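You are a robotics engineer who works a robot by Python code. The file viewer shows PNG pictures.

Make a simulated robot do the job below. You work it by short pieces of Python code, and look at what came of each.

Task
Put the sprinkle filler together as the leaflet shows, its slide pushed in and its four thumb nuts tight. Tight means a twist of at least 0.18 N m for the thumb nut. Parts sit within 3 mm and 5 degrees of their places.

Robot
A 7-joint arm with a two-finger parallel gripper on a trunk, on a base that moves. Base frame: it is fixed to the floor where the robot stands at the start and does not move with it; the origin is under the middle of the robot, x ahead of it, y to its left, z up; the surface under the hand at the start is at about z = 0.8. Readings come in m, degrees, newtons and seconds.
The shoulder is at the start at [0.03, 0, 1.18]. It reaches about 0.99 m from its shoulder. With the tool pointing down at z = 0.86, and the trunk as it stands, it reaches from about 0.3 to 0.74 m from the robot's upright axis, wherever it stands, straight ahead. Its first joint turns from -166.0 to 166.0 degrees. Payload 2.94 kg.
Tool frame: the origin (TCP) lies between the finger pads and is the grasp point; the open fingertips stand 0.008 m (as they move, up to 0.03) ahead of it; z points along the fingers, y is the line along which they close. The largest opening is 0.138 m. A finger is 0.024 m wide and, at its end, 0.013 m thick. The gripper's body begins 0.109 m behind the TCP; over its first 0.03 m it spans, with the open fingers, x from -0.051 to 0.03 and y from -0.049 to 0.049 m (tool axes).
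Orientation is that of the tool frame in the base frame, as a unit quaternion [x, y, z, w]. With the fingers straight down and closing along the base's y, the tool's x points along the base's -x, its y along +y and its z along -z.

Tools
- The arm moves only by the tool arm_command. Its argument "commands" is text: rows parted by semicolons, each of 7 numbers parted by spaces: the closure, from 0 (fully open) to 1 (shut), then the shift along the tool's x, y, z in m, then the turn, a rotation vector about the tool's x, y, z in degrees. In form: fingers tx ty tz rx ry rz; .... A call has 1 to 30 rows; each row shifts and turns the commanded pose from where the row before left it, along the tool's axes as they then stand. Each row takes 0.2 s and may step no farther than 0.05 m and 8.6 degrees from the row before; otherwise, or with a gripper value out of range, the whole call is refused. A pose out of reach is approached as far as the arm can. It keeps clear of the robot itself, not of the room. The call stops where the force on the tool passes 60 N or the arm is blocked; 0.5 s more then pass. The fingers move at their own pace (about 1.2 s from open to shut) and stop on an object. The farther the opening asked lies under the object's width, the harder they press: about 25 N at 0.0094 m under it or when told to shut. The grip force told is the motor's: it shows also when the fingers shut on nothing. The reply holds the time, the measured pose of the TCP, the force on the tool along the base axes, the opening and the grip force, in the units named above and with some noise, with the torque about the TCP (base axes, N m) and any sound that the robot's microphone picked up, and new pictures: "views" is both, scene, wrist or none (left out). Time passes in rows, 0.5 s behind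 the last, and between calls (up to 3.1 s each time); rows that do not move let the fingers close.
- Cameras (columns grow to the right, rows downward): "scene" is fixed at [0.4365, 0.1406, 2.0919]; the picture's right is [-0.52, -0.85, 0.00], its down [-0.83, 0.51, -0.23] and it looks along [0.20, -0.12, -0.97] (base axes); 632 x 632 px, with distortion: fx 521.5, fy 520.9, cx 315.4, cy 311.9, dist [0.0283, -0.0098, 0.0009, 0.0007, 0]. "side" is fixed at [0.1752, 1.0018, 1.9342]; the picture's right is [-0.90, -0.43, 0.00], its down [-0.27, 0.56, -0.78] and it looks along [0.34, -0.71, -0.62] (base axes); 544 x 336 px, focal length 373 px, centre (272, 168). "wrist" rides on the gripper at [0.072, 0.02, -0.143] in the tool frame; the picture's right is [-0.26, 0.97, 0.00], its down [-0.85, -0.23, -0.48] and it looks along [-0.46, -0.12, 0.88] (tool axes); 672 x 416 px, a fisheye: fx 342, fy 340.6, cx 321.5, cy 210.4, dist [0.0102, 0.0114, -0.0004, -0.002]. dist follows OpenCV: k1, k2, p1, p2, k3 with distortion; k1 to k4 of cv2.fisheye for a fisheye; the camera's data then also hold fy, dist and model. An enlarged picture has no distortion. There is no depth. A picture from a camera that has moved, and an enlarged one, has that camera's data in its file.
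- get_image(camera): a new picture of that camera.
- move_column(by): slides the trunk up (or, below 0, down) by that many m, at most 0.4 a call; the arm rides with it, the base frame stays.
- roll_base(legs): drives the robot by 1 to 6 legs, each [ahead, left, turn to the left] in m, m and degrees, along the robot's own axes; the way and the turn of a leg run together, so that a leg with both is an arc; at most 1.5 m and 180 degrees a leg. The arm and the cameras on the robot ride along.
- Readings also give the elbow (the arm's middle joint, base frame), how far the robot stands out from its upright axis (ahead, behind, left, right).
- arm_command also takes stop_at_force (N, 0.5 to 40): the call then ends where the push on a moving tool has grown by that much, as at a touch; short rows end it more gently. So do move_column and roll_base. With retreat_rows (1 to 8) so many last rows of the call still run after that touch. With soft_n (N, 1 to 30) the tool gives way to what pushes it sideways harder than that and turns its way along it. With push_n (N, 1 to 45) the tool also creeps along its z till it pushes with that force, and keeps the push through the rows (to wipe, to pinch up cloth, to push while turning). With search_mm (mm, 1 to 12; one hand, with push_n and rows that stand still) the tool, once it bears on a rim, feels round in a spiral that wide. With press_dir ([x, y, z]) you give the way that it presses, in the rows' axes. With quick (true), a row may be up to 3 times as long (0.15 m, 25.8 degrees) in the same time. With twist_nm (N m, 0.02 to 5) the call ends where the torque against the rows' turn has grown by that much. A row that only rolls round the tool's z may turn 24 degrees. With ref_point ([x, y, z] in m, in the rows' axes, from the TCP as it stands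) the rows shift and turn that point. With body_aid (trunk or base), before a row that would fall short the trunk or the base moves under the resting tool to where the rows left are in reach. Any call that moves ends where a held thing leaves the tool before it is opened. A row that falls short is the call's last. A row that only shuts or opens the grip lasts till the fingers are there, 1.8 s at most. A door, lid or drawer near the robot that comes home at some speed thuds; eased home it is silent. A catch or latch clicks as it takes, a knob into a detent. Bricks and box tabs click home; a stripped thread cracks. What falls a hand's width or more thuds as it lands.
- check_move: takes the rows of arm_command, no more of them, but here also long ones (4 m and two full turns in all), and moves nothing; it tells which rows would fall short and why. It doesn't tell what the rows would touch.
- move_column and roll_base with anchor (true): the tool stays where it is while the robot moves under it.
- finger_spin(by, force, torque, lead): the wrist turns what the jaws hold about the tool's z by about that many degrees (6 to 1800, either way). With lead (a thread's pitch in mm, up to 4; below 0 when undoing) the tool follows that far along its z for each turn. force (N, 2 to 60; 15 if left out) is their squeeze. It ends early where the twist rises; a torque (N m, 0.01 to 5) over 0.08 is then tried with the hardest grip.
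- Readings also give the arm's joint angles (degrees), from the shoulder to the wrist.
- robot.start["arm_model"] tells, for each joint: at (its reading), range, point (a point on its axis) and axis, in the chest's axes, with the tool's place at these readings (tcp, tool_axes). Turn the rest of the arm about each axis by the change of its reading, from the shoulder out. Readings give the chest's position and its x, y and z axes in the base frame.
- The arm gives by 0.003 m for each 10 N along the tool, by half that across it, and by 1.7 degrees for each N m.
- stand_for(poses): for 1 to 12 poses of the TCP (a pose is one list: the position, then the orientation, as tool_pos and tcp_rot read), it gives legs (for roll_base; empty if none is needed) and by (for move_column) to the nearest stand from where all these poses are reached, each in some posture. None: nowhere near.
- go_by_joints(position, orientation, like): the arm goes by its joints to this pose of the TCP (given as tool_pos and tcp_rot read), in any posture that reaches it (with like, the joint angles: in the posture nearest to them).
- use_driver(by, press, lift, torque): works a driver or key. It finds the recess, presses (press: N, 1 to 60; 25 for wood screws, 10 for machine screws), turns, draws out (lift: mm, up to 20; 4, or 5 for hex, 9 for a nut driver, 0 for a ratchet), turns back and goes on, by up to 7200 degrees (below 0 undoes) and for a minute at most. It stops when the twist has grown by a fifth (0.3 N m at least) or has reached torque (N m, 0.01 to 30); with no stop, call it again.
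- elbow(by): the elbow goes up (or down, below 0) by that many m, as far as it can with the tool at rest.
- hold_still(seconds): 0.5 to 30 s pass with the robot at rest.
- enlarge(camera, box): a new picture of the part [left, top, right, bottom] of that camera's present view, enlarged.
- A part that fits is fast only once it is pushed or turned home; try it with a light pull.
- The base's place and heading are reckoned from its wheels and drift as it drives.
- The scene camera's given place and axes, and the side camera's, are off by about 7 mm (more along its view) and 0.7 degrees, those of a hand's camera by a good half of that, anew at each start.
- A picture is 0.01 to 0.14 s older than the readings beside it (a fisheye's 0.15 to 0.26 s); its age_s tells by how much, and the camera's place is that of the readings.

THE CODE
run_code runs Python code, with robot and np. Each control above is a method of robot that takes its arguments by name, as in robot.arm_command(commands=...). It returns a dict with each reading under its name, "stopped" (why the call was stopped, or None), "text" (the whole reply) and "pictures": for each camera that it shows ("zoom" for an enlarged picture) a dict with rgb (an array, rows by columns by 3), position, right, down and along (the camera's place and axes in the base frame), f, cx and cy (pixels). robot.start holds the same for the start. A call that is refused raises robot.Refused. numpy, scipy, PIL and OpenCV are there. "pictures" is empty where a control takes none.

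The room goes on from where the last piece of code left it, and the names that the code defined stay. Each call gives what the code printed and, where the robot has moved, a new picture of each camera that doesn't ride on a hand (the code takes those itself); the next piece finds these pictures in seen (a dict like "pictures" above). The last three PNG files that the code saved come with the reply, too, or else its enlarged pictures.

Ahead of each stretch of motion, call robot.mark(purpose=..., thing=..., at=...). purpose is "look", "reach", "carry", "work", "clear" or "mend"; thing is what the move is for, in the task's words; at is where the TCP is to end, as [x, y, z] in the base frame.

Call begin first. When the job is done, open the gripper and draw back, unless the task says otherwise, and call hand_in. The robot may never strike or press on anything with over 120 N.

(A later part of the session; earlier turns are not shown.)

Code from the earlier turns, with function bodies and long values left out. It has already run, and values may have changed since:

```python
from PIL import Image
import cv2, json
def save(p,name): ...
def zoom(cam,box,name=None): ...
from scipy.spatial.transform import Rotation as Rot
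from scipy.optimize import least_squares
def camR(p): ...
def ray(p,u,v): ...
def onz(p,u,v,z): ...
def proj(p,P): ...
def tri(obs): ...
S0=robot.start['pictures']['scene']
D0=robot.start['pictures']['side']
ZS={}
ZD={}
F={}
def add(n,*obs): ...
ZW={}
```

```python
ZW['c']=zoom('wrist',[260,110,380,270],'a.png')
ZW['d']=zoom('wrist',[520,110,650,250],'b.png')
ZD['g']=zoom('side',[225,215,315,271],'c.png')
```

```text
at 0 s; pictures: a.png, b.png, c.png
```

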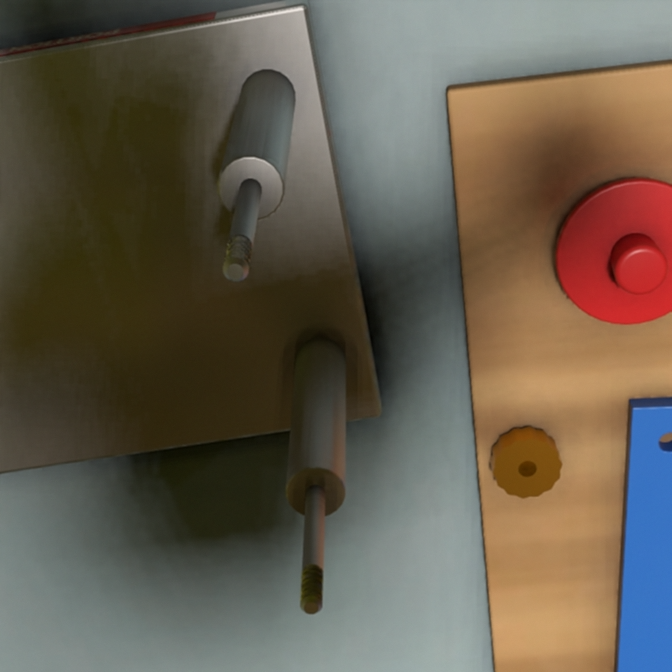

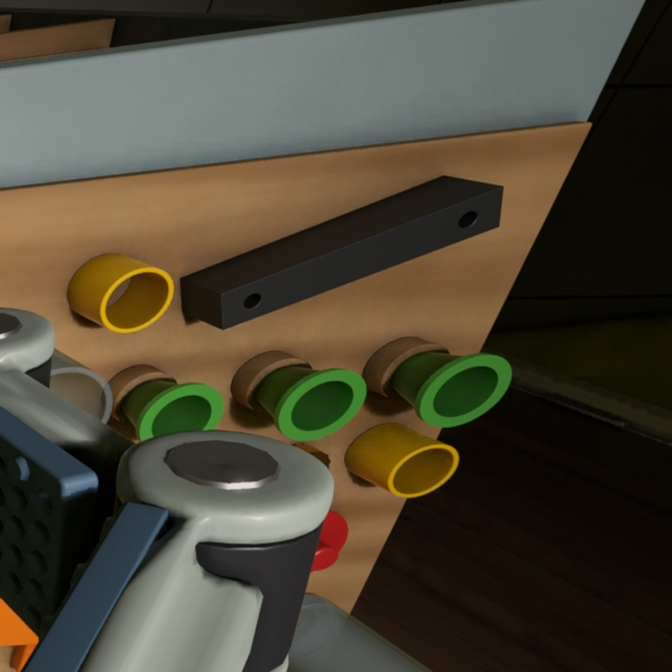

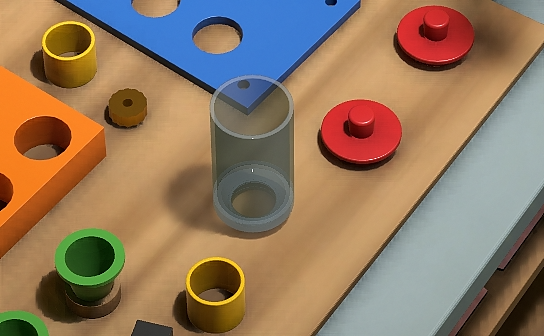

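```python
ZS['g']=zoom('scene',[115,130,285,300],'a.png')
ZD['h']=zoom('side',[140,100,260,175],'b.png')
ZD['i']=zoom('side',[290,140,380,196],'c.png')
add('pBR_top',(ZS['e'],283,75))
add('pBR_sh',(ZS['e'],227,136))
add('pFR_top',(ZS['e'],482.5,415),(ZW['a'],79,409))
add('pFR_sh',(ZS['e'],415.5,461.5),(ZW['a'],146.5,354),(ZD['f'],365,54))
add('pBL_top',(ZS['f'],569.5,152.5),(ZW['c'],311.5,605),(ZD['f'],131,97.5))
add('pBL_sh',(ZS['f'],553.5,180.5),(ZW['c'],316,492),(ZD['f'],126,161))
add('pFL_top',(ZW['c'],236,270.5),(ZD['f'],261.5,146))
add('pFL_sh',(ZW['c'],251,187.5),(ZD['f'],254,211))
add('base_BL',(ZS['f'],467,187),(ZW['c'],381,415),(ZD['f'],76,259))
add('base_BR',(ZS['e'],153,113.5),(ZD['f'],215,84))
add('base_FR',(ZW['a'],180,250),(ZD['f'],393,148))
add('board_FR',(ZS['f'],503,463),(ZW['c'],447,89))
add('nutA',(ZW['c'],527.5,468.5))
add('nutB',(ZW['b'],432,208))
add('b_h1',(ZW['b'],290,392.5));add('b_h2',(ZW['b'],145,397.5));add('b_h3',(ZW['b'],163,144.5));add('b_h4',(ZW['b'],334.5,137.5))
add('b_m1',(ZW['b'],260.5,345));add('b_m2',(ZW['b'],271,276.5));add('b_m3',(ZW['b'],282.5,201.5))
add('bushA',(ZW['b'],412.5,303.5));add('bushB',(ZW['d'],423.5,470.5))
add('bushC',(ZW['d'],137,298.5),(ZD['g'],216,280.5))
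add('noz1',(ZW['d'],465,390));add('noz2',(ZW['d'],321.5,405))
add('r1_h1',(ZW['d'],468,219));add('r1_h2',(ZW['d'],252.5,300))
add('r2_h1',(ZW['b'],396.5,439.5),(ZD['d'],264,274));add('r2_h2',(ZW['b'],409,532),(ZD['d'],143.5,237.5))
add('nutD',(ZW['b'],281,499),(ZD['d'],249.5,197))
add('lidA_k',(ZS['f'],324.5,379),(ZD['g'],436,17),(ZW['c'],639,270))
add('lidB_k',(ZS['f'],110,482.5),(ZD['g'],361.5,114),(ZW['b'],0,0)); F['lidB_k'].pop()
add('lidC_k',(ZS['c'],129.5,94),(ZD['c'],104,115))
def which(p):
    pos=np.array(p['position'])
    if np.linalg.norm(pos-S0['position'])<1e-3: return 'scene'
    if np.linalg.norm(pos-D0['position'])<1e-3: return 'side'
    return 'wrist'
CORR={'scene':np.zeros(6),'side':np.zeros(6),'wrist':np.zeros(6)}
def cor(p,c=None):
    c=CORR[which(p)] if c is None else c
    q=dict(p); R=camR(p); 
    u,s,vt=np.linalg.svd(R); R=u@vt
    q['position']=np.array(p['position'])+R.T@c[:3]
    R2=Rot.from_rotvec(c[3:]).as_matrix().T@R
    q['right'],q['down'],q['along']=R2
    return q
LEVEL=[['b_h1','b_h2','b_h3','b_h4','b_c1','b_c2','b_c3','b_m1','b_m2','b_m3'],['w_h1','w_h2','w_h3','w_c1','w_c3','w_n2','w_n3'],['nutA','nutB','nutC','nutD'],['bushA','bushB','bushC'],['noz1','noz2','noz3'],['r1_h1','r1_h2','r2_h1','r2_h2'],['s_c1','s_c2','s_c3','s_c4','s_m1','s_m2','s_m3'],['pFR_top','pBL_top','pFL_top','pBR_top'],['pFR_sh','pBL_sh','pFL_sh','pBR_sh'],['base_BL','base_BR','base_FR'],['lidA_k','lidB_k','lidC_k']]
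VERT=[('pFR_top','pFR_sh'),('pBL_top','pBL_sh'),('pFL_top','pFL_sh'),('pBR_top','pBR_sh'),('s_c4','s_c4b')]
def BA():
    names=list(F); X0=[]
    for n in names:
        X0.append(tri(F[n])[0] if len(F[n])>1 else onz(*F[n][0],0.92))
    idx={n:i for i,n in enumerate(names)}
    def res(x):
        C={'scene':x[:6],'side':x[6:12],'wrist':x[12:18]};X=x[18:].reshape(-1,3);r=[]
        cache={}
        for n in names:
            for p,u,v in F[n]:
                if id(p) not in cache: cache[id(p)]=cor(p,C[which(p)])
                r+=list((proj(cache[id(p)],X[idx[n]])[0]-[u,v])/1.0)
        for k,(a,b) in {'scene':(.005,.5),'side':(.005,.5),'wrist':(.0025,.25)}.items():
            r+=list(C[k][:3]/a)+list(C[k][3:]/np.radians(b))
        for L in LEVEL:
            z=np.array([X[idx[n],2] for n in L]); r+=list((z-z.mean())/0.0003)
        for a,b in VERT: r+=list((X[idx[a],:2]-X[idx[b],:2])/0.0003)
        return np.array(r)
    s=least_squares(res,np.r_[np.zeros(18),np.ravel(X0)],loss='soft_l1',x_scale='jac',max_nfev=30)
    x=s.x
    CORR['scene'],CORR['side'],CORR['wrist']=x[:6],x[6:12],x[12:18]
    return {n:x[18+3*i:21+3*i] for n,i in idx.items()},s
PT,s=BA()
print(CORR, np.sqrt(np.mean(s.fun**2)))
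for n in PT: print(n,PT[n],[np.round(proj(cor(p),PT[n])[0]-[u,v],1).tolist() for p,u,v in F[n]])
```

```text
{'scene': array([ 0.0008,  0.0021, -0.0003, -0.002 ,  0.0007,  0.0046]), 'side': array([-0.0059, -0.0003,  0.0062,  0.0003, -0.0061,  0.0003]), 'wrist': array([-0.002 ,  0.0035, -0.004 , -0.0073, -0.0016, -0.0017])} 0.6084960407152888
w_h1 [1.013  0.3903 0.8363] [[0.3, 0.1], [-0.4, 0.1]]
w_h2 [0.9181 0.4041 0.8363] [[-0.2, 0.1], [0.2, -0.2]]
w_h3 [0.8909 0.2125 0.8363] [[0.2, 0.3], [-0.5, -0.4]]
w_c1 [1.0297 0.4024 0.8363] [[0.3, 0.8], [-1.1, -1.2]]
w_c3 [0.8742 0.2001 0.8363] [[0.2, 0.5], [-0.7, -0.8]]
w_n2 [0.928  0.3048 0.8363] [[-0.1, -0.0], [0.1, 0.1]]
w_n3 [0.9201 0.2505 0.8363] [[0.1, 0.2], [-0.3, -0.1]]
b_h1 [0.8393 0.0633 0.8235] [[0.2, -0.1], [-1.2, 0.1], [-0.2, -1.0]]
b_h2 [ 0.8195 -0.0308  0.8234] [[0.2, 0.1], [-1.2, -0.2], [-0.1, -0.5]]
b_h3 [0.6293 0.0101 0.8233] [[-0.0, 0.1], [0.2, -0.3], [0.1, 0.2]]
b_h4 [0.6496 0.104  0.8233] [[0.0, -0.0], [0.1, -0.4], [0.3, -0.0]]
b_c1 [0.857  0.0737 0.8233] [[0.3, 0.7], [-1.5, -1.5]]
b_c2 [ 0.8307 -0.0481  0.8234] [[0.4, 0.3], [-1.1, -0.0]]
b_c3 [ 0.6119 -0.0006  0.8233] [[-0.0, 0.4], [-0.3, -0.9]]
b_m1 [0.7931 0.0485 0.8234] [[0.3, 0.2], [-0.9, -0.3], [-0.0, -0.2]]
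b_m2 [0.7394 0.0601 0.8234] [[0.2, 0.5], [-0.6, -0.2], [-0.1, 0.2]]
b_m3 [0.6856 0.0717 0.8234] [[-0.1, 0.4], [-0.1, -0.3], [-0.2, 0.2]]
nutA [ 0.6245 -0.0425  0.8275] [[0.2, 0.2], [0.4, 0.0], [0.2, 0.4]]
nutB [0.709  0.1544 0.8275] [[-0.2, -0.1], [0.0, -0.5], [0.0, -0.5]]
nutC [0.7306 0.3863 0.8275] [[-0.2, -0.1], [0.4, 0.1]]
bushA [0.7631 0.1355 0.8436] [[0.2, -0.3], [-0.4, -0.0], [0.1, -1.0]]
bushB [0.7351 0.4349 0.8436] [[-1.3, -0.6], [1.8, 0.2], [-0.3, -0.7]]
noz1 [0.6782 0.4318 0.8533] [[-0.2, -0.6], [1.9, 1.7], [0.0, 0.4]]
noz2 [0.6681 0.3608 0.8532] [[-0.3, -0.5], [1.3, -0.1], [0.3, -0.1]]
noz3 [0.6578 0.2897 0.8533] [[-0.3, -0.3], [0.8, 0.2]]
r1_h1 [0.5834 0.4169 0.8439] [[-0.4, -0.7], [1.7, -0.3], [0.6, -0.2]]
r1_h2 [0.6011 0.3228 0.8439] [[-0.1, -0.2], [1.3, -0.0], [0.5, 0.4]]
s_c1 [0.8342 0.3387 0.8428] [[-0.0, 0.2], [-0.1, -0.3]]
s_c2 [0.8026 0.1724 0.8428] [[0.4, 0.3], [-0.8, -0.1]]
s_c3 [0.7045 0.1908 0.8428] [[-0.0, 0.3], [-0.1, -0.5]]
s_c4 [0.7361 0.3571 0.8428] [[-0.1, -0.0], [0.2, -0.3]]
s_c4b [0.7361 0.3571 0.8164] [[-0.5, -0.0], [0.9, 0.2]]
s_m1 [0.7559 0.3234 0.8428] [[-0.0, -0.1], [0.1, 0.1]]
s_m2 [0.7458 0.2694 0.8428] [[0.0, -0.1], [0.0, 0.2]]
s_m3 [0.7357 0.2154 0.8428] [[0.1, 0.1], [-0.2, 0.1]]
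s_knob [0.8452 0.2507 0.8573] [[-0.4, -0.3], [0.8, 0.2]]
pBR_top [ 0.5481 -0.2996  0.9654] [[0.3, -0.0]]
pBR_sh [ 0.548  -0.2997  0.9091] [[-0.2, -0.2]]
pFR_top [ 0.4518 -0.2909  0.9661] [[-0.2, -0.2], [-0.2, 0.4]]
pFR_sh [ 0.4519 -0.2912  0.9091] [[0.0, -0.5], [-0.5, 0.1], [0.8, 2.0]]
pBL_top [ 0.5659 -0.1051  0.9664] [[0.4, -2.3], [0.1, 0.5], [-0.7, 2.0]]
pBL_sh [ 0.5659 -0.1051  0.9092] [[-0.3, -0.5], [-0.3, -0.2], [-0.1, 2.4]]
pFL_top [ 0.4697 -0.0963  0.9664] [[-0.1, 0.2], [0.6, 1.6]]
pFL_sh [ 0.4695 -0.0962  0.909 ] [[-0.0, 0.2], [0.6, 1.3]]
base_BL [ 0.5924 -0.0897  0.8214] [[-0.4, 0.8], [-0.0, 0.9], [0.9, -0.6]]
base_BR [ 0.5725 -0.3185  0.8214] [[0.1, 0.4], [-1.5, -1.3]]
base_FR [ 0.4235 -0.302   0.8215] [[-0.3, 0.1], [-0.3, 0.8]]
board_FR [ 0.4848 -0.0397  0.8112] [[-0.1, 0.4], [-0.2, 0.3]]
bushC [0.5856 0.2661 0.8434] [[0.7, 0.9], [1.4, -0.2]]
r2_h1 [0.8772 0.1224 0.8441] [[-0.5, -0.9], [-0.7, 0.0]]
r2_h2 [0.9727 0.1283 0.8441] [[-0.5, -2.0], [-0.9, -0.0]]
nutD [0.9392 0.0474 0.8276] [[-0.2, 0.2], [-0.0, 0.4]]
lidA_k [0.5524 0.0082 0.8391] [[1.5, 0.1], [0.6, 1.5], [0.7, 1.2]]
lidB_k [0.5631 0.1078 0.8392] [[0.3, -0.2], [-0.3, 0.8]]
lidC_k [0.7911 0.396  0.8391] [[-0.1, 0.2], [0.0, -0.4]]
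at 0 s; pictures: a.png, b.png, c.png
```

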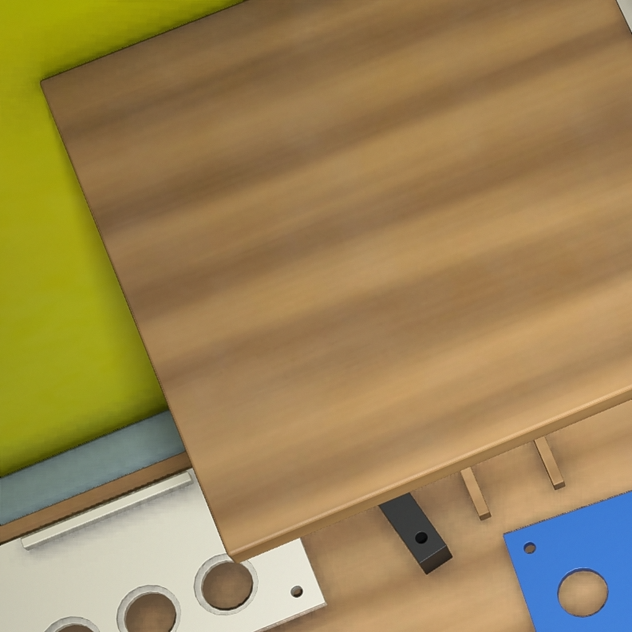

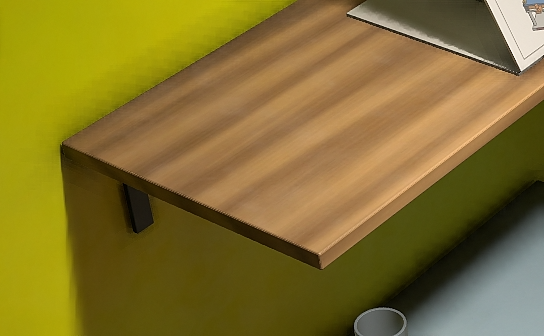

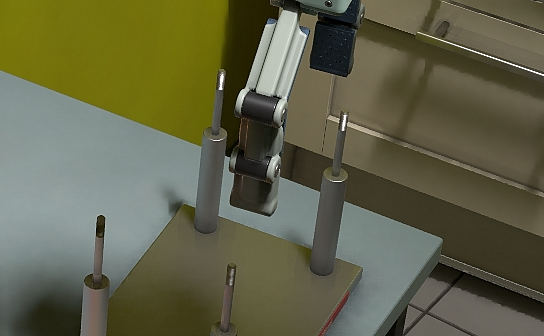

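```python
add('pBR_top',(ZD['i'],221.5,70.5));add('pFR_top',(ZD['i'],345,113));add('pBR_sh',(ZD['i'],215,133))
def T(*obs): 
    X,e=tri([(cor(p),u,v) for p,u,v in obs]); return X,np.round(e,4)
def Z(p,u,v,z): return onz(cor(p),u,v,z)
print('shelf back', T((ZS['g'],41,82),(ZD['h'],62,143)))
print('shelf front', T((ZS['g'],229,555),(ZD['h'],319,254)))
print('shelf front bottom', T((ZS['g'],238,563),(ZD['h'],321,269)))
zs=T((ZS['g'],229,555),(ZD['h'],319,254))[0][2]
print(Z(ZS['g'],632,385,zs),Z(S0,600,98,zs))
print('table FR',T((S0,505,342),(ZD['f'],472,119),(ZW['a'],32,206)))
print('table FL',Z(S0,166,492,0.803),'BL',Z(S0,88,273,0.803))
print('board',Z(S0,160,467,.811),Z(S0,94,280,.811))
print('hop1 top',T((ZS['a'],142.5,510),(ZD['a'],245,248)))
print('hop1 bottom',Z(ZS['a'],215,545,.82))
ZS['h']=zoom('scene',[215,345,305,435],'a.png')
ZD['j']=zoom('side',[135,240,225,296],'b.png')
ZW['e']=zoom('wrist',[360,280,520,380],'c.png')
```

```text
shelf back (array([1.057 , 0.1727, 1.2068]), array([0.0008, 0.0008]))
shelf front (array([0.789 , 0.2102, 1.2068]), array([0.0002, 0.0002]))
shelf front bottom (array([0.7891, 0.2096, 1.1926]), array([0.0004, 0.0004]))
[0.7619 0.0031 1.2068] [ 0.6819 -0.6477  1.2068]
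table FR (array([ 0.3794, -0.3734,  0.8131]), array([0.0027, 0.0011, 0.0018]))
table FL [0.5056 0.508  0.803 ] BL [1.085  0.4272 0.803 ]
board [0.5619 0.4918 0.811 ] [1.0562 0.4208 0.811 ]
hop1 top (array([0.8611, 0.4065, 0.9101]), array([0.0002, 0.0002]))
hop1 bottom [0.8633 0.4071 0.82  ]
at 0 s; pictures: a.png, b.png, c.png
```

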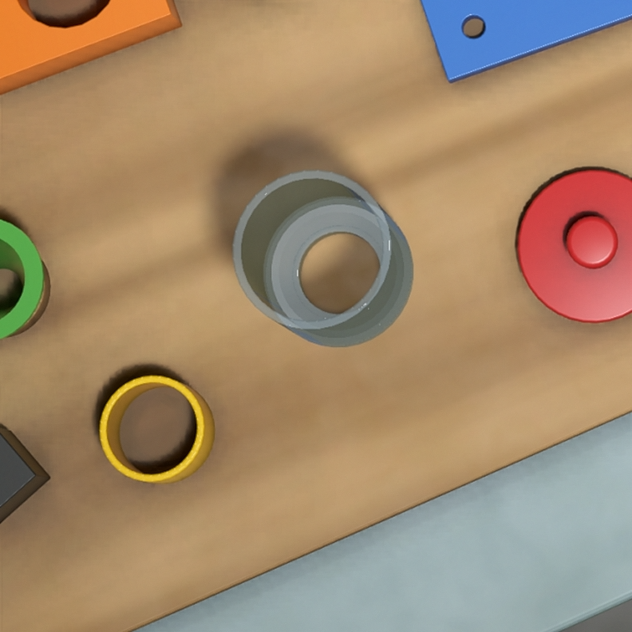

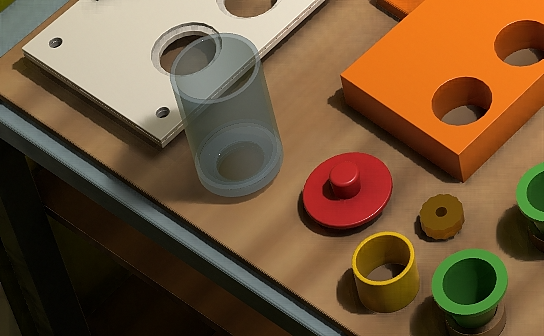

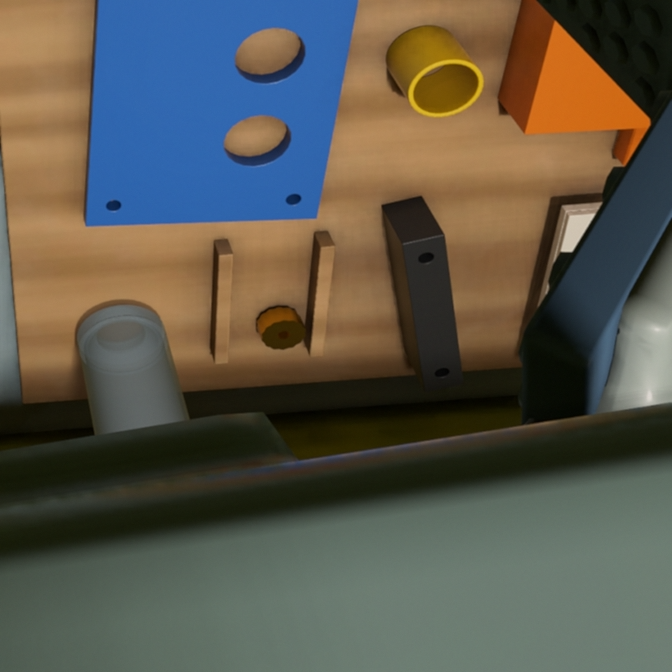

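```python
ZS['i']=zoom('scene',[300,380,560,632],'a.png')
ZD['k']=zoom('side',[270,160,510,336],'b.png')
ZD['l']=zoom('side',[185,180,245,217],'c.png')
for n,P in dict(white=[0.952,0.301,0.835],nutD=[0.939,0.047,0.83],rail2=[0.925,0.125,0.835]).items():
    r=robot.stand_for(poses=[P+[0,1,0,0]]); print(n,r['text'])
```

```text
white legs: [[0.825, 0.75, 0.0]]
by: 0.0
nutD legs: None
by: None
rail2 legs: [[0.825, 0.75, 0.0]]
by: 0.0
at 0 s; pictures: scene, side, a.png, b.png, c.png
```

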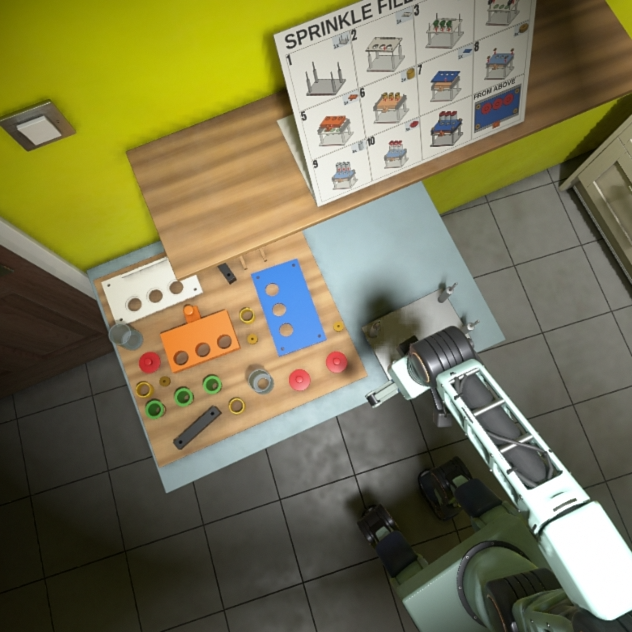

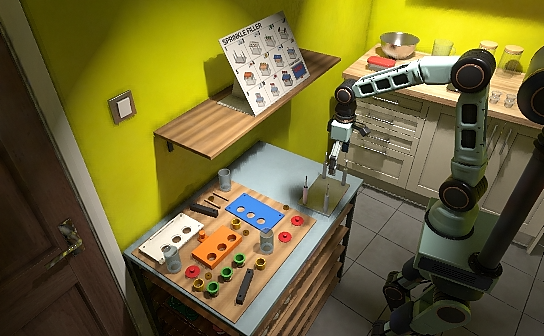

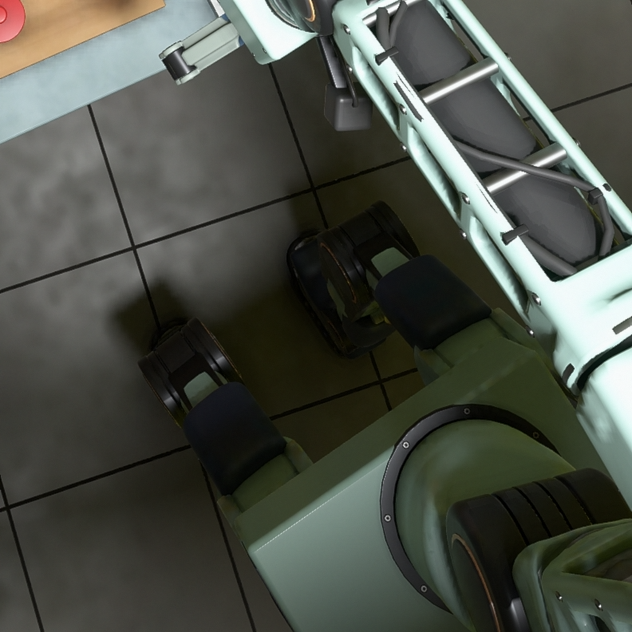

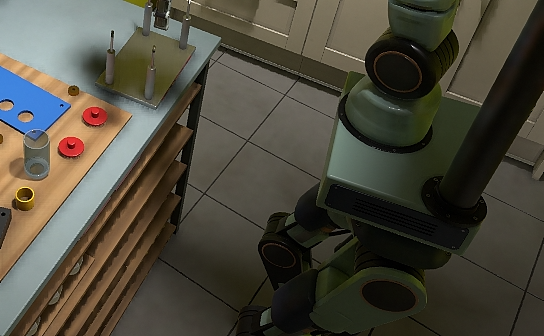

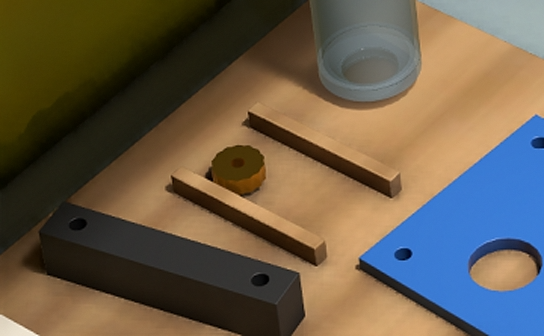

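```python
def dia(p,u1,v1,u2,v2,z): return np.linalg.norm(Z(p,u1,v1,z)-Z(p,u2,v2,z))
print('ribs top: near2',T((ZD['l'],320,243),(ZW['e'],324,240),(ZS['b'],59,105)),'near1',T((ZD['l'],395,176),(ZW['e'],224.5,246),(ZS['b'],175,60)))
for n,uv in dict(r2n=(320,243),r2f=(178,174),r1n=(395,176),r1f=(254,106)).items(): print(n,Z(ZD['l'],*uv,0.828))
print('nutD',Z(ZD['l'],237.5,162,0.8276),'dia',dia(ZS['b'],563,437,623,437,.8275),'hole',dia(ZS['b'],585.5,437.5,600.5,437.5,.8275))
print('plate hole',dia(ZS['b'],474,493,493,493,.8233),'big',dia(ZS['b'],213.5,340,292,340,.8233))
print('blue',np.linalg.norm(PT['b_c1']-PT['b_c2']),np.linalg.norm(PT['b_c3']-PT['b_c2']))
print('white cbore',dia(ZS['a'],295,291,394,291,.8363),'inner',dia(ZS['a'],308,292,386,292,.833))
print('white corners',Z(ZD['a'],309,15,.8363),Z(ZD['a'],191,322,.8363),Z(ZD['a'],52,228,.8363),Z(ZD['a'],445,90,.8363))
print('white bottom corner',Z(ZD['a'],194,330,.829))
print('rib',T((ZS['a'],147,172),(ZD['a'],117,170)),T((ZS['a'],406,67),(ZD['a'],256,56)))
print('noz flange',dia(ZS['c'],283,300,387,300,.8533),'inner',dia(ZS['c'],298,300,371,300,.8533))
print('bush',dia(ZS['b'],28,374,111,374,.8436),'in',dia(ZS['b'],35,374,104,374,.8436))
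print('slide hole',dia(ZS['d'],259,371,345,371,.8428), np.linalg.norm(PT['s_c1']-PT['s_c2']),np.linalg.norm(PT['s_c3']-PT['s_c2']))
print('knob',dia(ZS['d'],192,146,250,146,.856))
print('rail',Z(ZS['c'],275,561,.8439),Z(ZS['c'],309,601,.8439),Z(ZS['c'],512,348,.8439),Z(ZS['c'],546,389,.8439))
print('lid',dia(ZS['f'],262,384,386,384,.826),'knob',dia(ZS['f'],304,379,346,379,.838))
print('hop2',T((ZS['h'],312,249.5),(ZD['g'],252.5,106.5)),dia(ZS['h'],233,249,391,249,.91),'hole',dia(ZS['h'],300,272,381,272,.816),Z(ZS['h'],340.5,272,.816))
print('hop3',Z(ZD['d'],327.5,46,.909))
print('post',dia(ZS['e'],194,136,260,136,.909),'stud',dia(ZS['e'],271,75,295,75,.966))
AM=robot.start['arm_model']
def fk(q,chest=np.array([0,0,1.18]),yaw=0):
    Rc=Rot.from_euler('z',yaw,degrees=True).as_matrix()
    R=np.eye(3);t=np.zeros(3);pts=[]
    for i in range(7):
        p=np.array(AM['point'][i]);a=np.array(AM['axis'][i]);a=a/np.linalg.norm(a)
        pts.append(R@p+t)
        Ri=Rot.from_rotvec(a*np.radians(q[i]-AM['at'][i])).as_matrix()
        t=t+R@(p-Ri@p);R=R@Ri
    tcp=R@np.array(AM['tcp'])+t; Rt=R@np.array(AM['tool_axes']).T
    return Rc@tcp+chest,Rc@Rt,np.array(pts)@Rc.T+chest
print(fk(AM['at']))
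print(fk([0,0,0,0,0,0,0]))
```

```text
ribs top: near2 (array([0.8755, 0.077 , 0.8252]), array([0.0014, 0.0015, 0.0015])) near1 (array([0.8667, 0.0232, 0.8253]), array([0.0017, 0.0019, 0.001 ]))
r2n [0.8745 0.0775 0.828 ]
r2f [0.9603 0.0667 0.828 ]
r1n [0.8665 0.0235 0.828 ]
r1f [0.9541 0.0103 0.828 ]
nutD [0.9396 0.0471 0.8276] dia 0.025853763022619113 hole 0.0064631908488741105
plate hole 0.008179016142208353 big 0.034196987848333305
blue 0.12462671943880912 0.22395180168224166
white cbore 0.042920598861992634 inner 0.033902443961043936
white corners [0.9967 0.1825 0.8363] [0.9047 0.4223 0.8363] [1.0284 0.4028 0.8363] [0.8734 0.2005 0.8363]
white bottom corner [0.9042 0.4224 0.829 ]
rib (array([1.0183, 0.3522, 0.8426]), array([0.0001, 0.0001])) (array([1.0015, 0.2335, 0.8421]), array([0.0003, 0.0003]))
noz flange 0.0424737292438181 inner 0.029813294128794642
bush 0.03548617837263128 in 0.029500557924014018
slide hole 0.03621103723648378 0.16928318195371364 0.09981430597070662
knob 0.024586905642968247
rail [0.5906 0.4327 0.8439] [0.5696 0.4285 0.8439] [0.6144 0.31   0.8439] [0.5926 0.3062 0.8439]
lid 0.05262039159769918 knob 0.017660769458181888
hop2 (array([0.6001, 0.1878, 0.9098]), array([0.0002, 0.0002])) 0.05075691846229059 hole 0.028050890234360738 [0.6012 0.1869 0.816 ]
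hop3 [ 0.9206 -0.0423  0.909 ]
post 0.01716348739855227 stud 0.005958551894594333
(array([ 0.4285, -0.0584,  1.1153]), array([[-1.    ,  0.0001,  0.    ],
       [ 0.0001,  1.    , -0.0002],
       [ 0.    , -0.0002, -1.    ]]), array([[ 0.03  ,  0.    ,  1.04  ],
       [ 0.03  ,  0.    ,  1.18  ],
       [ 0.044 , -0.0047,  1.287 ],
       [ 0.1103, -0.02  ,  1.532 ],
       [ 0.2236, -0.0343,  1.5059],
       [ 0.4285, -0.0584,  1.3873],
       [ 0.4285, -0.0584,  1.3173]]))
(array([ 0.03 , -0.   ,  2.162]), array([[ 1.    , -0.0001, -0.0001],
       [ 0.0001,  1.    , -0.    ],
       [ 0.0001,  0.    ,  1.    ]]), array([[ 0.03  ,  0.    ,  1.04  ],
       [ 0.03  ,  0.    ,  1.18  ],
       [ 0.03  , -0.    ,  1.288 ],
       [ 0.0642, -0.    ,  1.54  ],
       [ 0.0299, -0.    ,  1.652 ],
       [ 0.03  , -0.0001,  1.89  ],
       [ 0.03  , -0.    ,  1.96  ]]))
at 0 s; pictures: none, as the robot has not moved
```

```python
from scipy.spatial.transform import Slerp
ST={'r':robot.start}
LOG=[]
def upd(r,show=True):
    ST['r']=r; LOG.append({k:v for k,v in r.items() if k not in('pictures',)})
    if show:
        print('t',r['clock'],'pos',np.array(r['tool_pos']),'ypl',np.round(ypl(curR()),2),'F',r['ft_force'],'T',r['wrist_torque'],'open',r['opening'],'gf',r['gripper_force'],'stop',r['stopped'])
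        print('   q',r['joint angles'],'elbow',r['elbow'],'chest',r['chest position'], {k:r[k] for k in r if k not in robot.start})
    return r
def curP(): return np.array(ST['r']['tool_pos'],float)
def curR(): return Rot.from_quat(ST['r']['tcp_rot']).as_matrix()
RD=np.diag([-1.,1,-1])
def Rz(a): return Rot.from_euler('z',a,degrees=True).as_matrix()
def ori(yaw,lean=0,roll=0):
    # yaw 0: closing along y, camera toward -x; lean>0: fingers point away from the camera side
    return Rz(yaw)@Rot.from_euler('y',-lean,degrees=True).as_matrix()@Rot.from_euler('x',roll,degrees=True).as_matrix()@RD
def ypl(R):
    a=Rot.from_matrix(R@RD.T).as_euler('ZYX',degrees=True); return np.array([a[0],-a[1],a[2]])
def tipfwd(w):
    s=(w/2-0.006)/0.1; return 0.030-0.1*(1-np.sqrt(1-s*s))
def clo(w): return float(np.clip(1-w/0.138,0,1))
def plan(wps,c0=None,v=0.045,w=8.0,blend=0.04,P0=None,R0=None,ramp=2.0,endslow=0.25):
    """wps: list of (pos,R,closure). Returns poses per row on a rounded path."""
    P0=curP() if P0 is None else P0; R0=curR() if R0 is None else R0
    c0=ST.get('c',0.) if c0 is None else c0
    Ps=[P0]+[np.array(a[0],float) for a in wps]; Rs=[R0]+[a[1] for a in wps]; Cs=[c0]+[a[2] for a in wps]
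    qs=Rot.from_matrix(np.array(Rs)); d=[]
    for i in range(len(wps)):
        d.append(max(np.linalg.norm(Ps[i+1]-Ps[i])/v,np.degrees((qs[i].inv()*qs[i+1]).magnitude())/w,1e-3))
    s=np.r_[0,np.cumsum(d)]; sl=Slerp(s,qs); Ps=np.array(Ps)
    def lin(t): return np.array([np.interp(t,s,Ps[:,k]) for k in range(3)])
    def pos(t):
        for i in range(1,len(s)-1):
            b=min(blend/v,d[i-1]/2,d[i]/2)
            if abs(t-s[i])<b:
                u=(t-s[i]+b)/(2*b); return (1-u)**2*lin(s[i]-b)+2*u*(1-u)*Ps[i]+u*u*lin(s[i]+b)
        return lin(t)
    n=1
    while True:
        k=np.arange(n); sp=np.minimum(1,np.minimum((k+1)/(ramp+0.5),endslow+(n-1-k)*(1-endslow)/ramp))
        if sp.sum()>=s[-1]: break
        n+=1
    ts=np.minimum(np.cumsum(sp)/sp.sum()*s[-1],s[-1])
    return [(pos(t),sl(t).as_matrix(),float(np.interp(t,s,Cs))) for t in ts],P0,R0
def rows_of(pl,P0,R0):
    out=[];P,R=P0,R0
    for p,r,c in pl:
        t=R.T@(p-P); rv=np.degrees(Rot.from_matrix(R.T@r).as_rotvec())
        out.append('%.4f %.5f %.5f %.5f %.3f %.3f %.3f'%(c,*t,*rv)); P,R=p,r
    return out
def go(wps,v=0.045,w=8.0,blend=0.04,still=0,check=False,show=True,endslow=0.25,**kw):
    pl,P0,R0=plan(wps,v=v,w=w,blend=blend,endslow=endslow)
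    rows=rows_of(pl,P0,R0)+['%.4f 0 0 0 0 0 0'%pl[-1][2]]*still
    if check:
        print(len(rows),'rows',robot.check_move(commands='; '.join(rows[:30]))['text']); return pl
    for i in range(0,len(rows),30):
        r=robot.arm_command(commands='; '.join(rows[i:i+30]),**kw); ST['c']=pl[min(i+29,len(pl)-1)][2]
        upd(r,show)
        if r['stopped']: break
    return r
def grip(c,n=1,**kw):
    r=robot.arm_command(commands='; '.join(['%.4f 0 0 0 0 0 0'%c]*n),**kw); ST['c']=c; return upd(r)
def ik(P,R,q0=None):
    ch=np.array(ST['r']['chest position']); ax=np.array(ST['r']['chest axes']); yaw=np.degrees(np.arctan2(ax[0][1],ax[0][0]))
    q0=np.array(ST['r']['joint angles'],float) if q0 is None else q0
    def f(q):
        p,r,_=fk(q,ch,yaw); return np.r_[(p-P)*1000,Rot.from_matrix(r.T@R).as_rotvec()*300,(q-q0)*0.002,q[2]*0.01]
    rg=np.array(AM['range'])
    s=least_squares(f,np.clip(q0,rg[:,0]+.1,rg[:,1]-.1),bounds=(rg[:,0],rg[:,1]))
    return s.x,fk(s.x,ch,yaw)[2],np.linalg.norm(s.fun[:6])
print('knee',Z(S0,368,507,0.42),'foot',Z(S0,423,472,0.03))
robot.mark(purpose='reach',thing='white plate (stand at the table)',at=[0.563,0.062,1.115])
r=robot.roll_base(legs=[[0.1344,0.19,-8.15]]); upd(r); print(r['text'])
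```

```text
knee [0.1687 0.1196 0.42  ] foot [ 0.1022 -0.1299  0.03  ]
t 2.4 pos [0.5622 0.0581 1.1147] ypl [-8.49 -0.    0.  ] F [-0.5, 0.0, 0.4] T [-0.03, 0.01, 0.02] open 0.1379 gf 0.0 stop None
   q [18.5, 7.9, 11.0, 112.2, -1.8, 60.1, -6.7] elbow [0.2529, 0.1401, 1.5319] chest [0.1464, 0.1795, 1.1806] {}
clock: 2.4
tool_pos: [0.5622, 0.0581, 1.1147]
tcp_rot: [0.074, 0.997, 0.0, 0.0]
ft_force: [-0.5, 0.0, 0.4]
wrist_torque: [-0.03, 0.01, 0.02]
opening: 0.1379
gripper_force: 0.0
joint angles: [18.5, 7.9, 11.0, 112.2, -1.8, 60.1, -6.7]
elbow: [0.2529, 0.1401, 1.5319]
trunk travel left (down, up): [-0.4, 0.054]
robot x, y, heading: [0.1483, 0.1815, -8.5]
stands out: [0.479, 0.283, 0.283, 0.283]
chest position: [0.1464, 0.1795, 1.1806]
chest axes: [[0.9891, -0.1473, 0.0002], [0.1473, 0.9891, 0.0001], [-0.0002, 0.0, 1.0]]
at 2 s; pictures: scene, side
```

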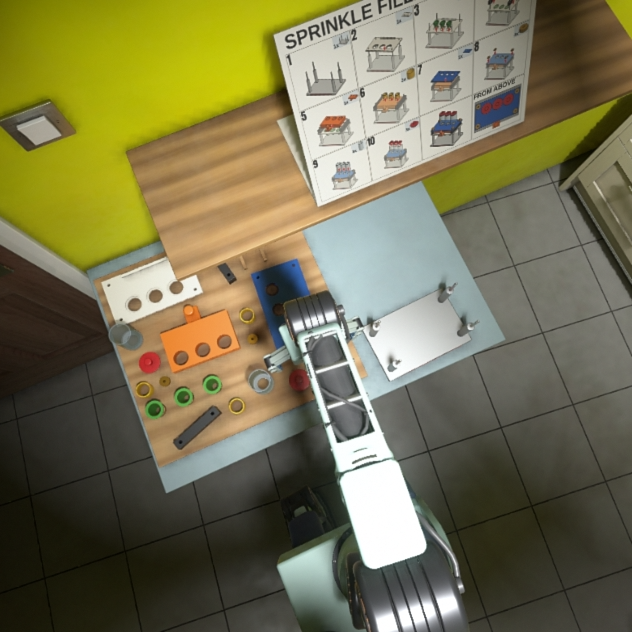

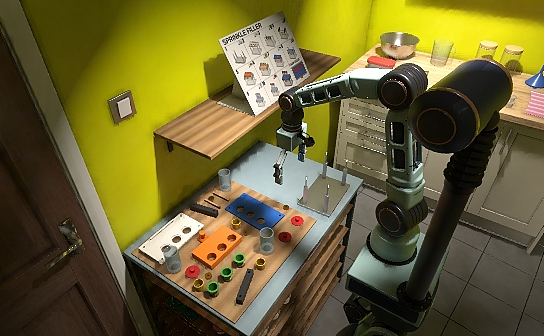

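```python
for i in range(3):
    r=robot.get_image(camera='wrist'); p=r['pictures']['wrist']; print(r.keys() if i==0 else '',p['position'],p['right'],p['along'])
W1=p; save(W1,'a.png')
ZS['p']=zoom('scene',[360,272,480,392],'b.png')
ZW['f']=zoom('wrist',[20,60,220,260],'c.png')
print(ZW['f']['position'],ZW['f']['right'])
```

```text
dict_keys(['stopped', 'text', 'taken', 'pictures']) [0.494  0.089  1.2592] [0.4004 0.9163 0.0006] [ 0.437  -0.1904 -0.879 ]
 [0.494  0.089  1.2592] [0.4004 0.9163 0.0006] [ 0.437  -0.1904 -0.879 ]
 [0.494  0.089  1.2592] [0.4004 0.9163 0.0006] [ 0.437  -0.1904 -0.879 ]
[0.494  0.089  1.2592] [0.4004 0.9163 0.0006]
at 2 s; pictures: a.png, b.png, c.png
```

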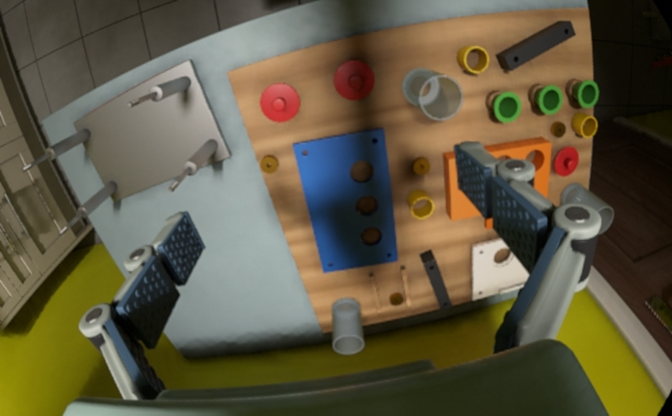

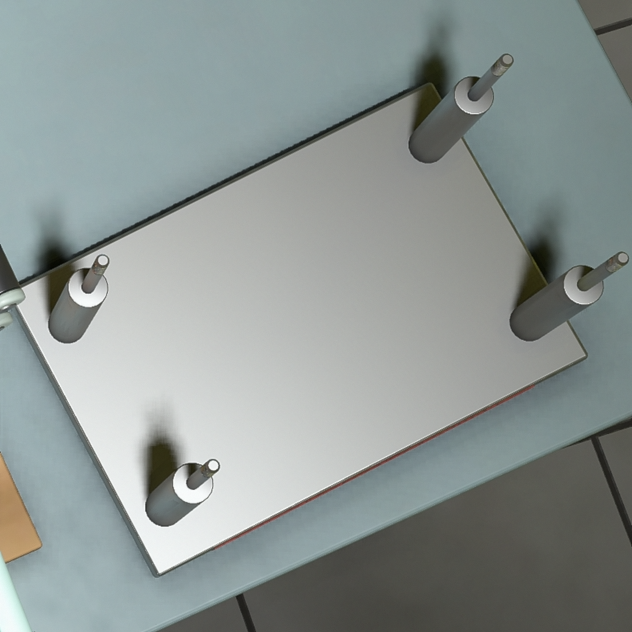

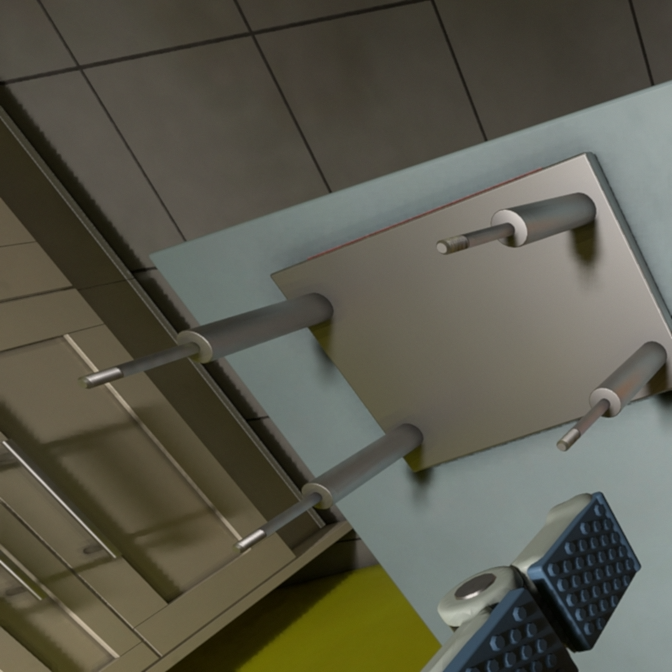

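```python
from scipy.ndimage import map_coordinates, gaussian_filter
from PIL import ImageDraw
def circ(C,r,ang,Rm=np.eye(3)):
    return np.array(C)+(r*np.stack([np.cos(ang),np.sin(ang),0*ang],1))@Rm.T
def edges(img,uv,nrm,k):
    t=np.arange(-k,k+.01,0.5); X=uv[:,None,:]+t[None,:,None]*nrm[:,None,:]
    pr=np.stack([map_coordinates(img[...,c],[X[...,1],X[...,0]],order=1,mode='nearest') for c in range(3)],-1)
    g=np.linalg.norm(np.gradient(pr,axis=1),axis=2)
    gw=g*np.exp(-0.5*(t/(k*0.9))**2)
    i=np.clip(gw.argmax(1),1,len(t)-2); a=np.arange(len(uv))
    y0,y1,y2=g[a,i-1],g[a,i],g[a,i+1]; den=y0-2*y1+y2
    off=np.clip(np.where(den<-1e-9,0.5*(y0-y2)/np.where(den<-1e-9,den,-1),0),-1,1)
    return t[i]+off*0.5,y1
def fitc(p,C,r,ks=(10,5,3),arc=(0,360),fixr=False,Rm=np.eye(3),sig=1.0,pc=None):
    pc=cor(p) if pc is None else pc
    img=gaussian_filter(np.sqrt(p['rgb'].astype(float)),(sig,sig,0)); C=np.array(C,float)
    ang=np.radians(np.linspace(arc[0],arc[1],72,endpoint=False)); H,W=img.shape[:2]
    for k in ks:
        uv=proj(pc,circ(C,r,ang,Rm)); tg=proj(pc,circ(C,r,ang+1e-3,Rm))-uv; tg/=np.linalg.norm(tg,axis=1)[:,None]; n=np.stack([tg[:,1],-tg[:,0]],1)
        d,g=edges(img,uv,n,k); E=uv+d[:,None]*n
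        ok=(g>0.15*np.median(g))&(E[:,0]>2)&(E[:,0]<W-3)&(E[:,1]>2)&(E[:,1]<H-3)
        def f(x): return (((proj(pc,circ(C+Rm@[x[0]*1e-3,x[1]*1e-3,0],r+(0 if fixr else x[2]*1e-3),ang,Rm))-E)*n).sum(1))[ok]
        s=least_squares(f,[0,0,0.],loss='cauchy',f_scale=max(0.5,k/6))
        C=C+Rm@[s.x[0]*1e-3,s.x[1]*1e-3,0]; r=r+(0 if fixr else s.x[2]*1e-3)
    return dict(C=C,r=r,uv=proj(pc,C)[0],inl=float((np.abs(s.fun)<1).sum()/72),E=E[ok],ring=proj(pc,circ(C,r,np.linspace(0,6.2832,40),Rm)),p=p)
def tile(f,label,size=200):
    ring=f['ring']; c=ring.mean(0); h=max(np.ptp(ring[:,0]),np.ptp(ring[:,1]))*0.5*1.35+10
    s=size/(2*h); M=np.array([[s,0,-s*(c[0]-h)],[0,s,-s*(c[1]-h)]])
    im=cv2.warpAffine(np.ascontiguousarray(f['p']['rgb']),M,(size,size),flags=cv2.INTER_CUBIC)
    im=(255*(im/255.)**0.75).astype(np.uint8)
    for q in ring: cv2.circle(im,tuple(np.round((M@[q[0],q[1],1])*16).astype(int)),14,(255,0,255),-1,cv2.LINE_AA,4)
    cv2.putText(im,label,(2,12),0,0.42,(255,255,255),1,cv2.LINE_AA); return im
def montage(T_,name,cols=5):
    T_=list(T_)
    while len(T_)%cols: T_.append(np.zeros_like(T_[0]))
    Image.fromarray(np.vstack([np.hstack(T_[i:i+cols]) for i in range(0,len(T_),cols)])).save(name)
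def zat(cam,full,C,half=None,r=0.02):
    pc=cor(full); uv=proj(pc,C)[0]; H,W=full['rgb'].shape[:2]
    if half is None:
        rr=proj(pc,circ(C,r,np.linspace(0,6.28,12))); half=max(np.abs(rr-uv).max()*1.4+8,{'wrist':50,'scene':50,'side':40}[cam])
    b=[max(0,uv[0]-half),max(0,uv[1]-half),min(W,uv[0]+half),min(H,uv[1]+half)]
    return zoom(cam,[int(round(x)) for x in b])
RAD={'b_h':.0041,'b_m':.0171,'w_h':.0041,'w_n':.0215,'nut':.0032,'bush':.01775,'noz':.02125,'r1_':.004,'r2_':.004,'s_m':.0181,'_sh':.0086,'_top':.0024,'_k':.0088}
def rad(n):
    for k in RAD:
        if n.startswith(k) or n.endswith(k): return RAD[k]
def meas(cam,names,name='a.png',ks=(14,8,4,3),full=None,off=np.zeros(3),cols=5):
    full=robot.get_image(camera=cam)['pictures'][cam] if full is None else full
    out={};T_=[]
    for n in names:
        z=zat(cam,full,PT[n]+off,r=rad(n)); f=fitc(z,PT[n]+off,rad(n),ks=ks); out[n]=f
        T_.append(tile(f,n)); print(n,'d(mm)',np.round((f['C']-PT[n])*1000,1)[:2],'dia %.1f inl %.2f'%(f['r']*2000,f['inl']))
    montage(T_,name,cols); return out
M1=meas('wrist',['b_h1','b_h2','b_h3','b_h4','b_m1','b_m2','b_m3','nutA','nutB','nutC','nutD','bushA','bushB','bushC','noz1','noz2','noz3','r1_h1','r1_h2','w_h3','pFL_sh','pBL_sh','pFR_sh','pBR_sh','r2_h1'])
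```

```text
b_h1 d(mm) [0.8 1.3] dia 10.9 inl 0.51
b_h2 d(mm) [-0.7 -1.5] dia 5.3 inl 0.71
b_h3 d(mm) [0.3 0.6] dia 6.7 inl 0.62
b_h4 d(mm) [0.5 0.7] dia 9.8 inl 0.62
b_m1 d(mm) [-2.2 -1.5] dia 35.7 inl 0.44
b_m2 d(mm) [-0.3 -1.2] dia 37.3 inl 0.46
b_m3 d(mm) [-0.8 -1.7] dia 36.1 inl 0.50
nutA d(mm) [ 0.1 -0.6] dia 6.4 inl 0.57
nutB d(mm) [-0.2  1.3] dia 10.0 inl 0.40
nutC d(mm) [1.2 1.6] dia 10.6 inl 0.28
nutD d(mm) [-1.6 -0.5] dia 10.7 inl 0.39
bushA d(mm) [-1.2 -5.9] dia 32.8 inl 0.50
bushB d(mm) [ 1.7 -4.8] dia 32.9 inl 0.62
bushC d(mm) [-0.4 -4.7] dia 32.5 inl 0.53
noz1 d(mm) [-0.1 -2.8] dia 35.9 inl 0.42
noz2 d(mm) [-0.7  0.4] dia 42.4 inl 0.36
noz3 d(mm) [-0. -3.] dia 35.8 inl 0.35
r1_h1 d(mm) [0.1 3.1] dia 11.1 inl 0.54
r1_h2 d(mm) [0.4 1.2] dia 7.3 inl 0.62
w_h3 d(mm) [-0.8  0.3] dia 9.4 inl 0.69
pFL_sh d(mm) [-0.9  1.6] dia 13.5 inl 0.40
pBL_sh d(mm) [1.3 0.4] dia 17.4 inl 0.46
pFR_sh d(mm) [ 1.7 -3.3] dia 19.6 inl 0.32
pBR_sh d(mm) [1.6 1.1] dia 17.5 inl 0.33
r2_h1 d(mm) [ 0.5 -0.1] dia 7.8 inl 0.50
at 2 s; pictures: a.png
```

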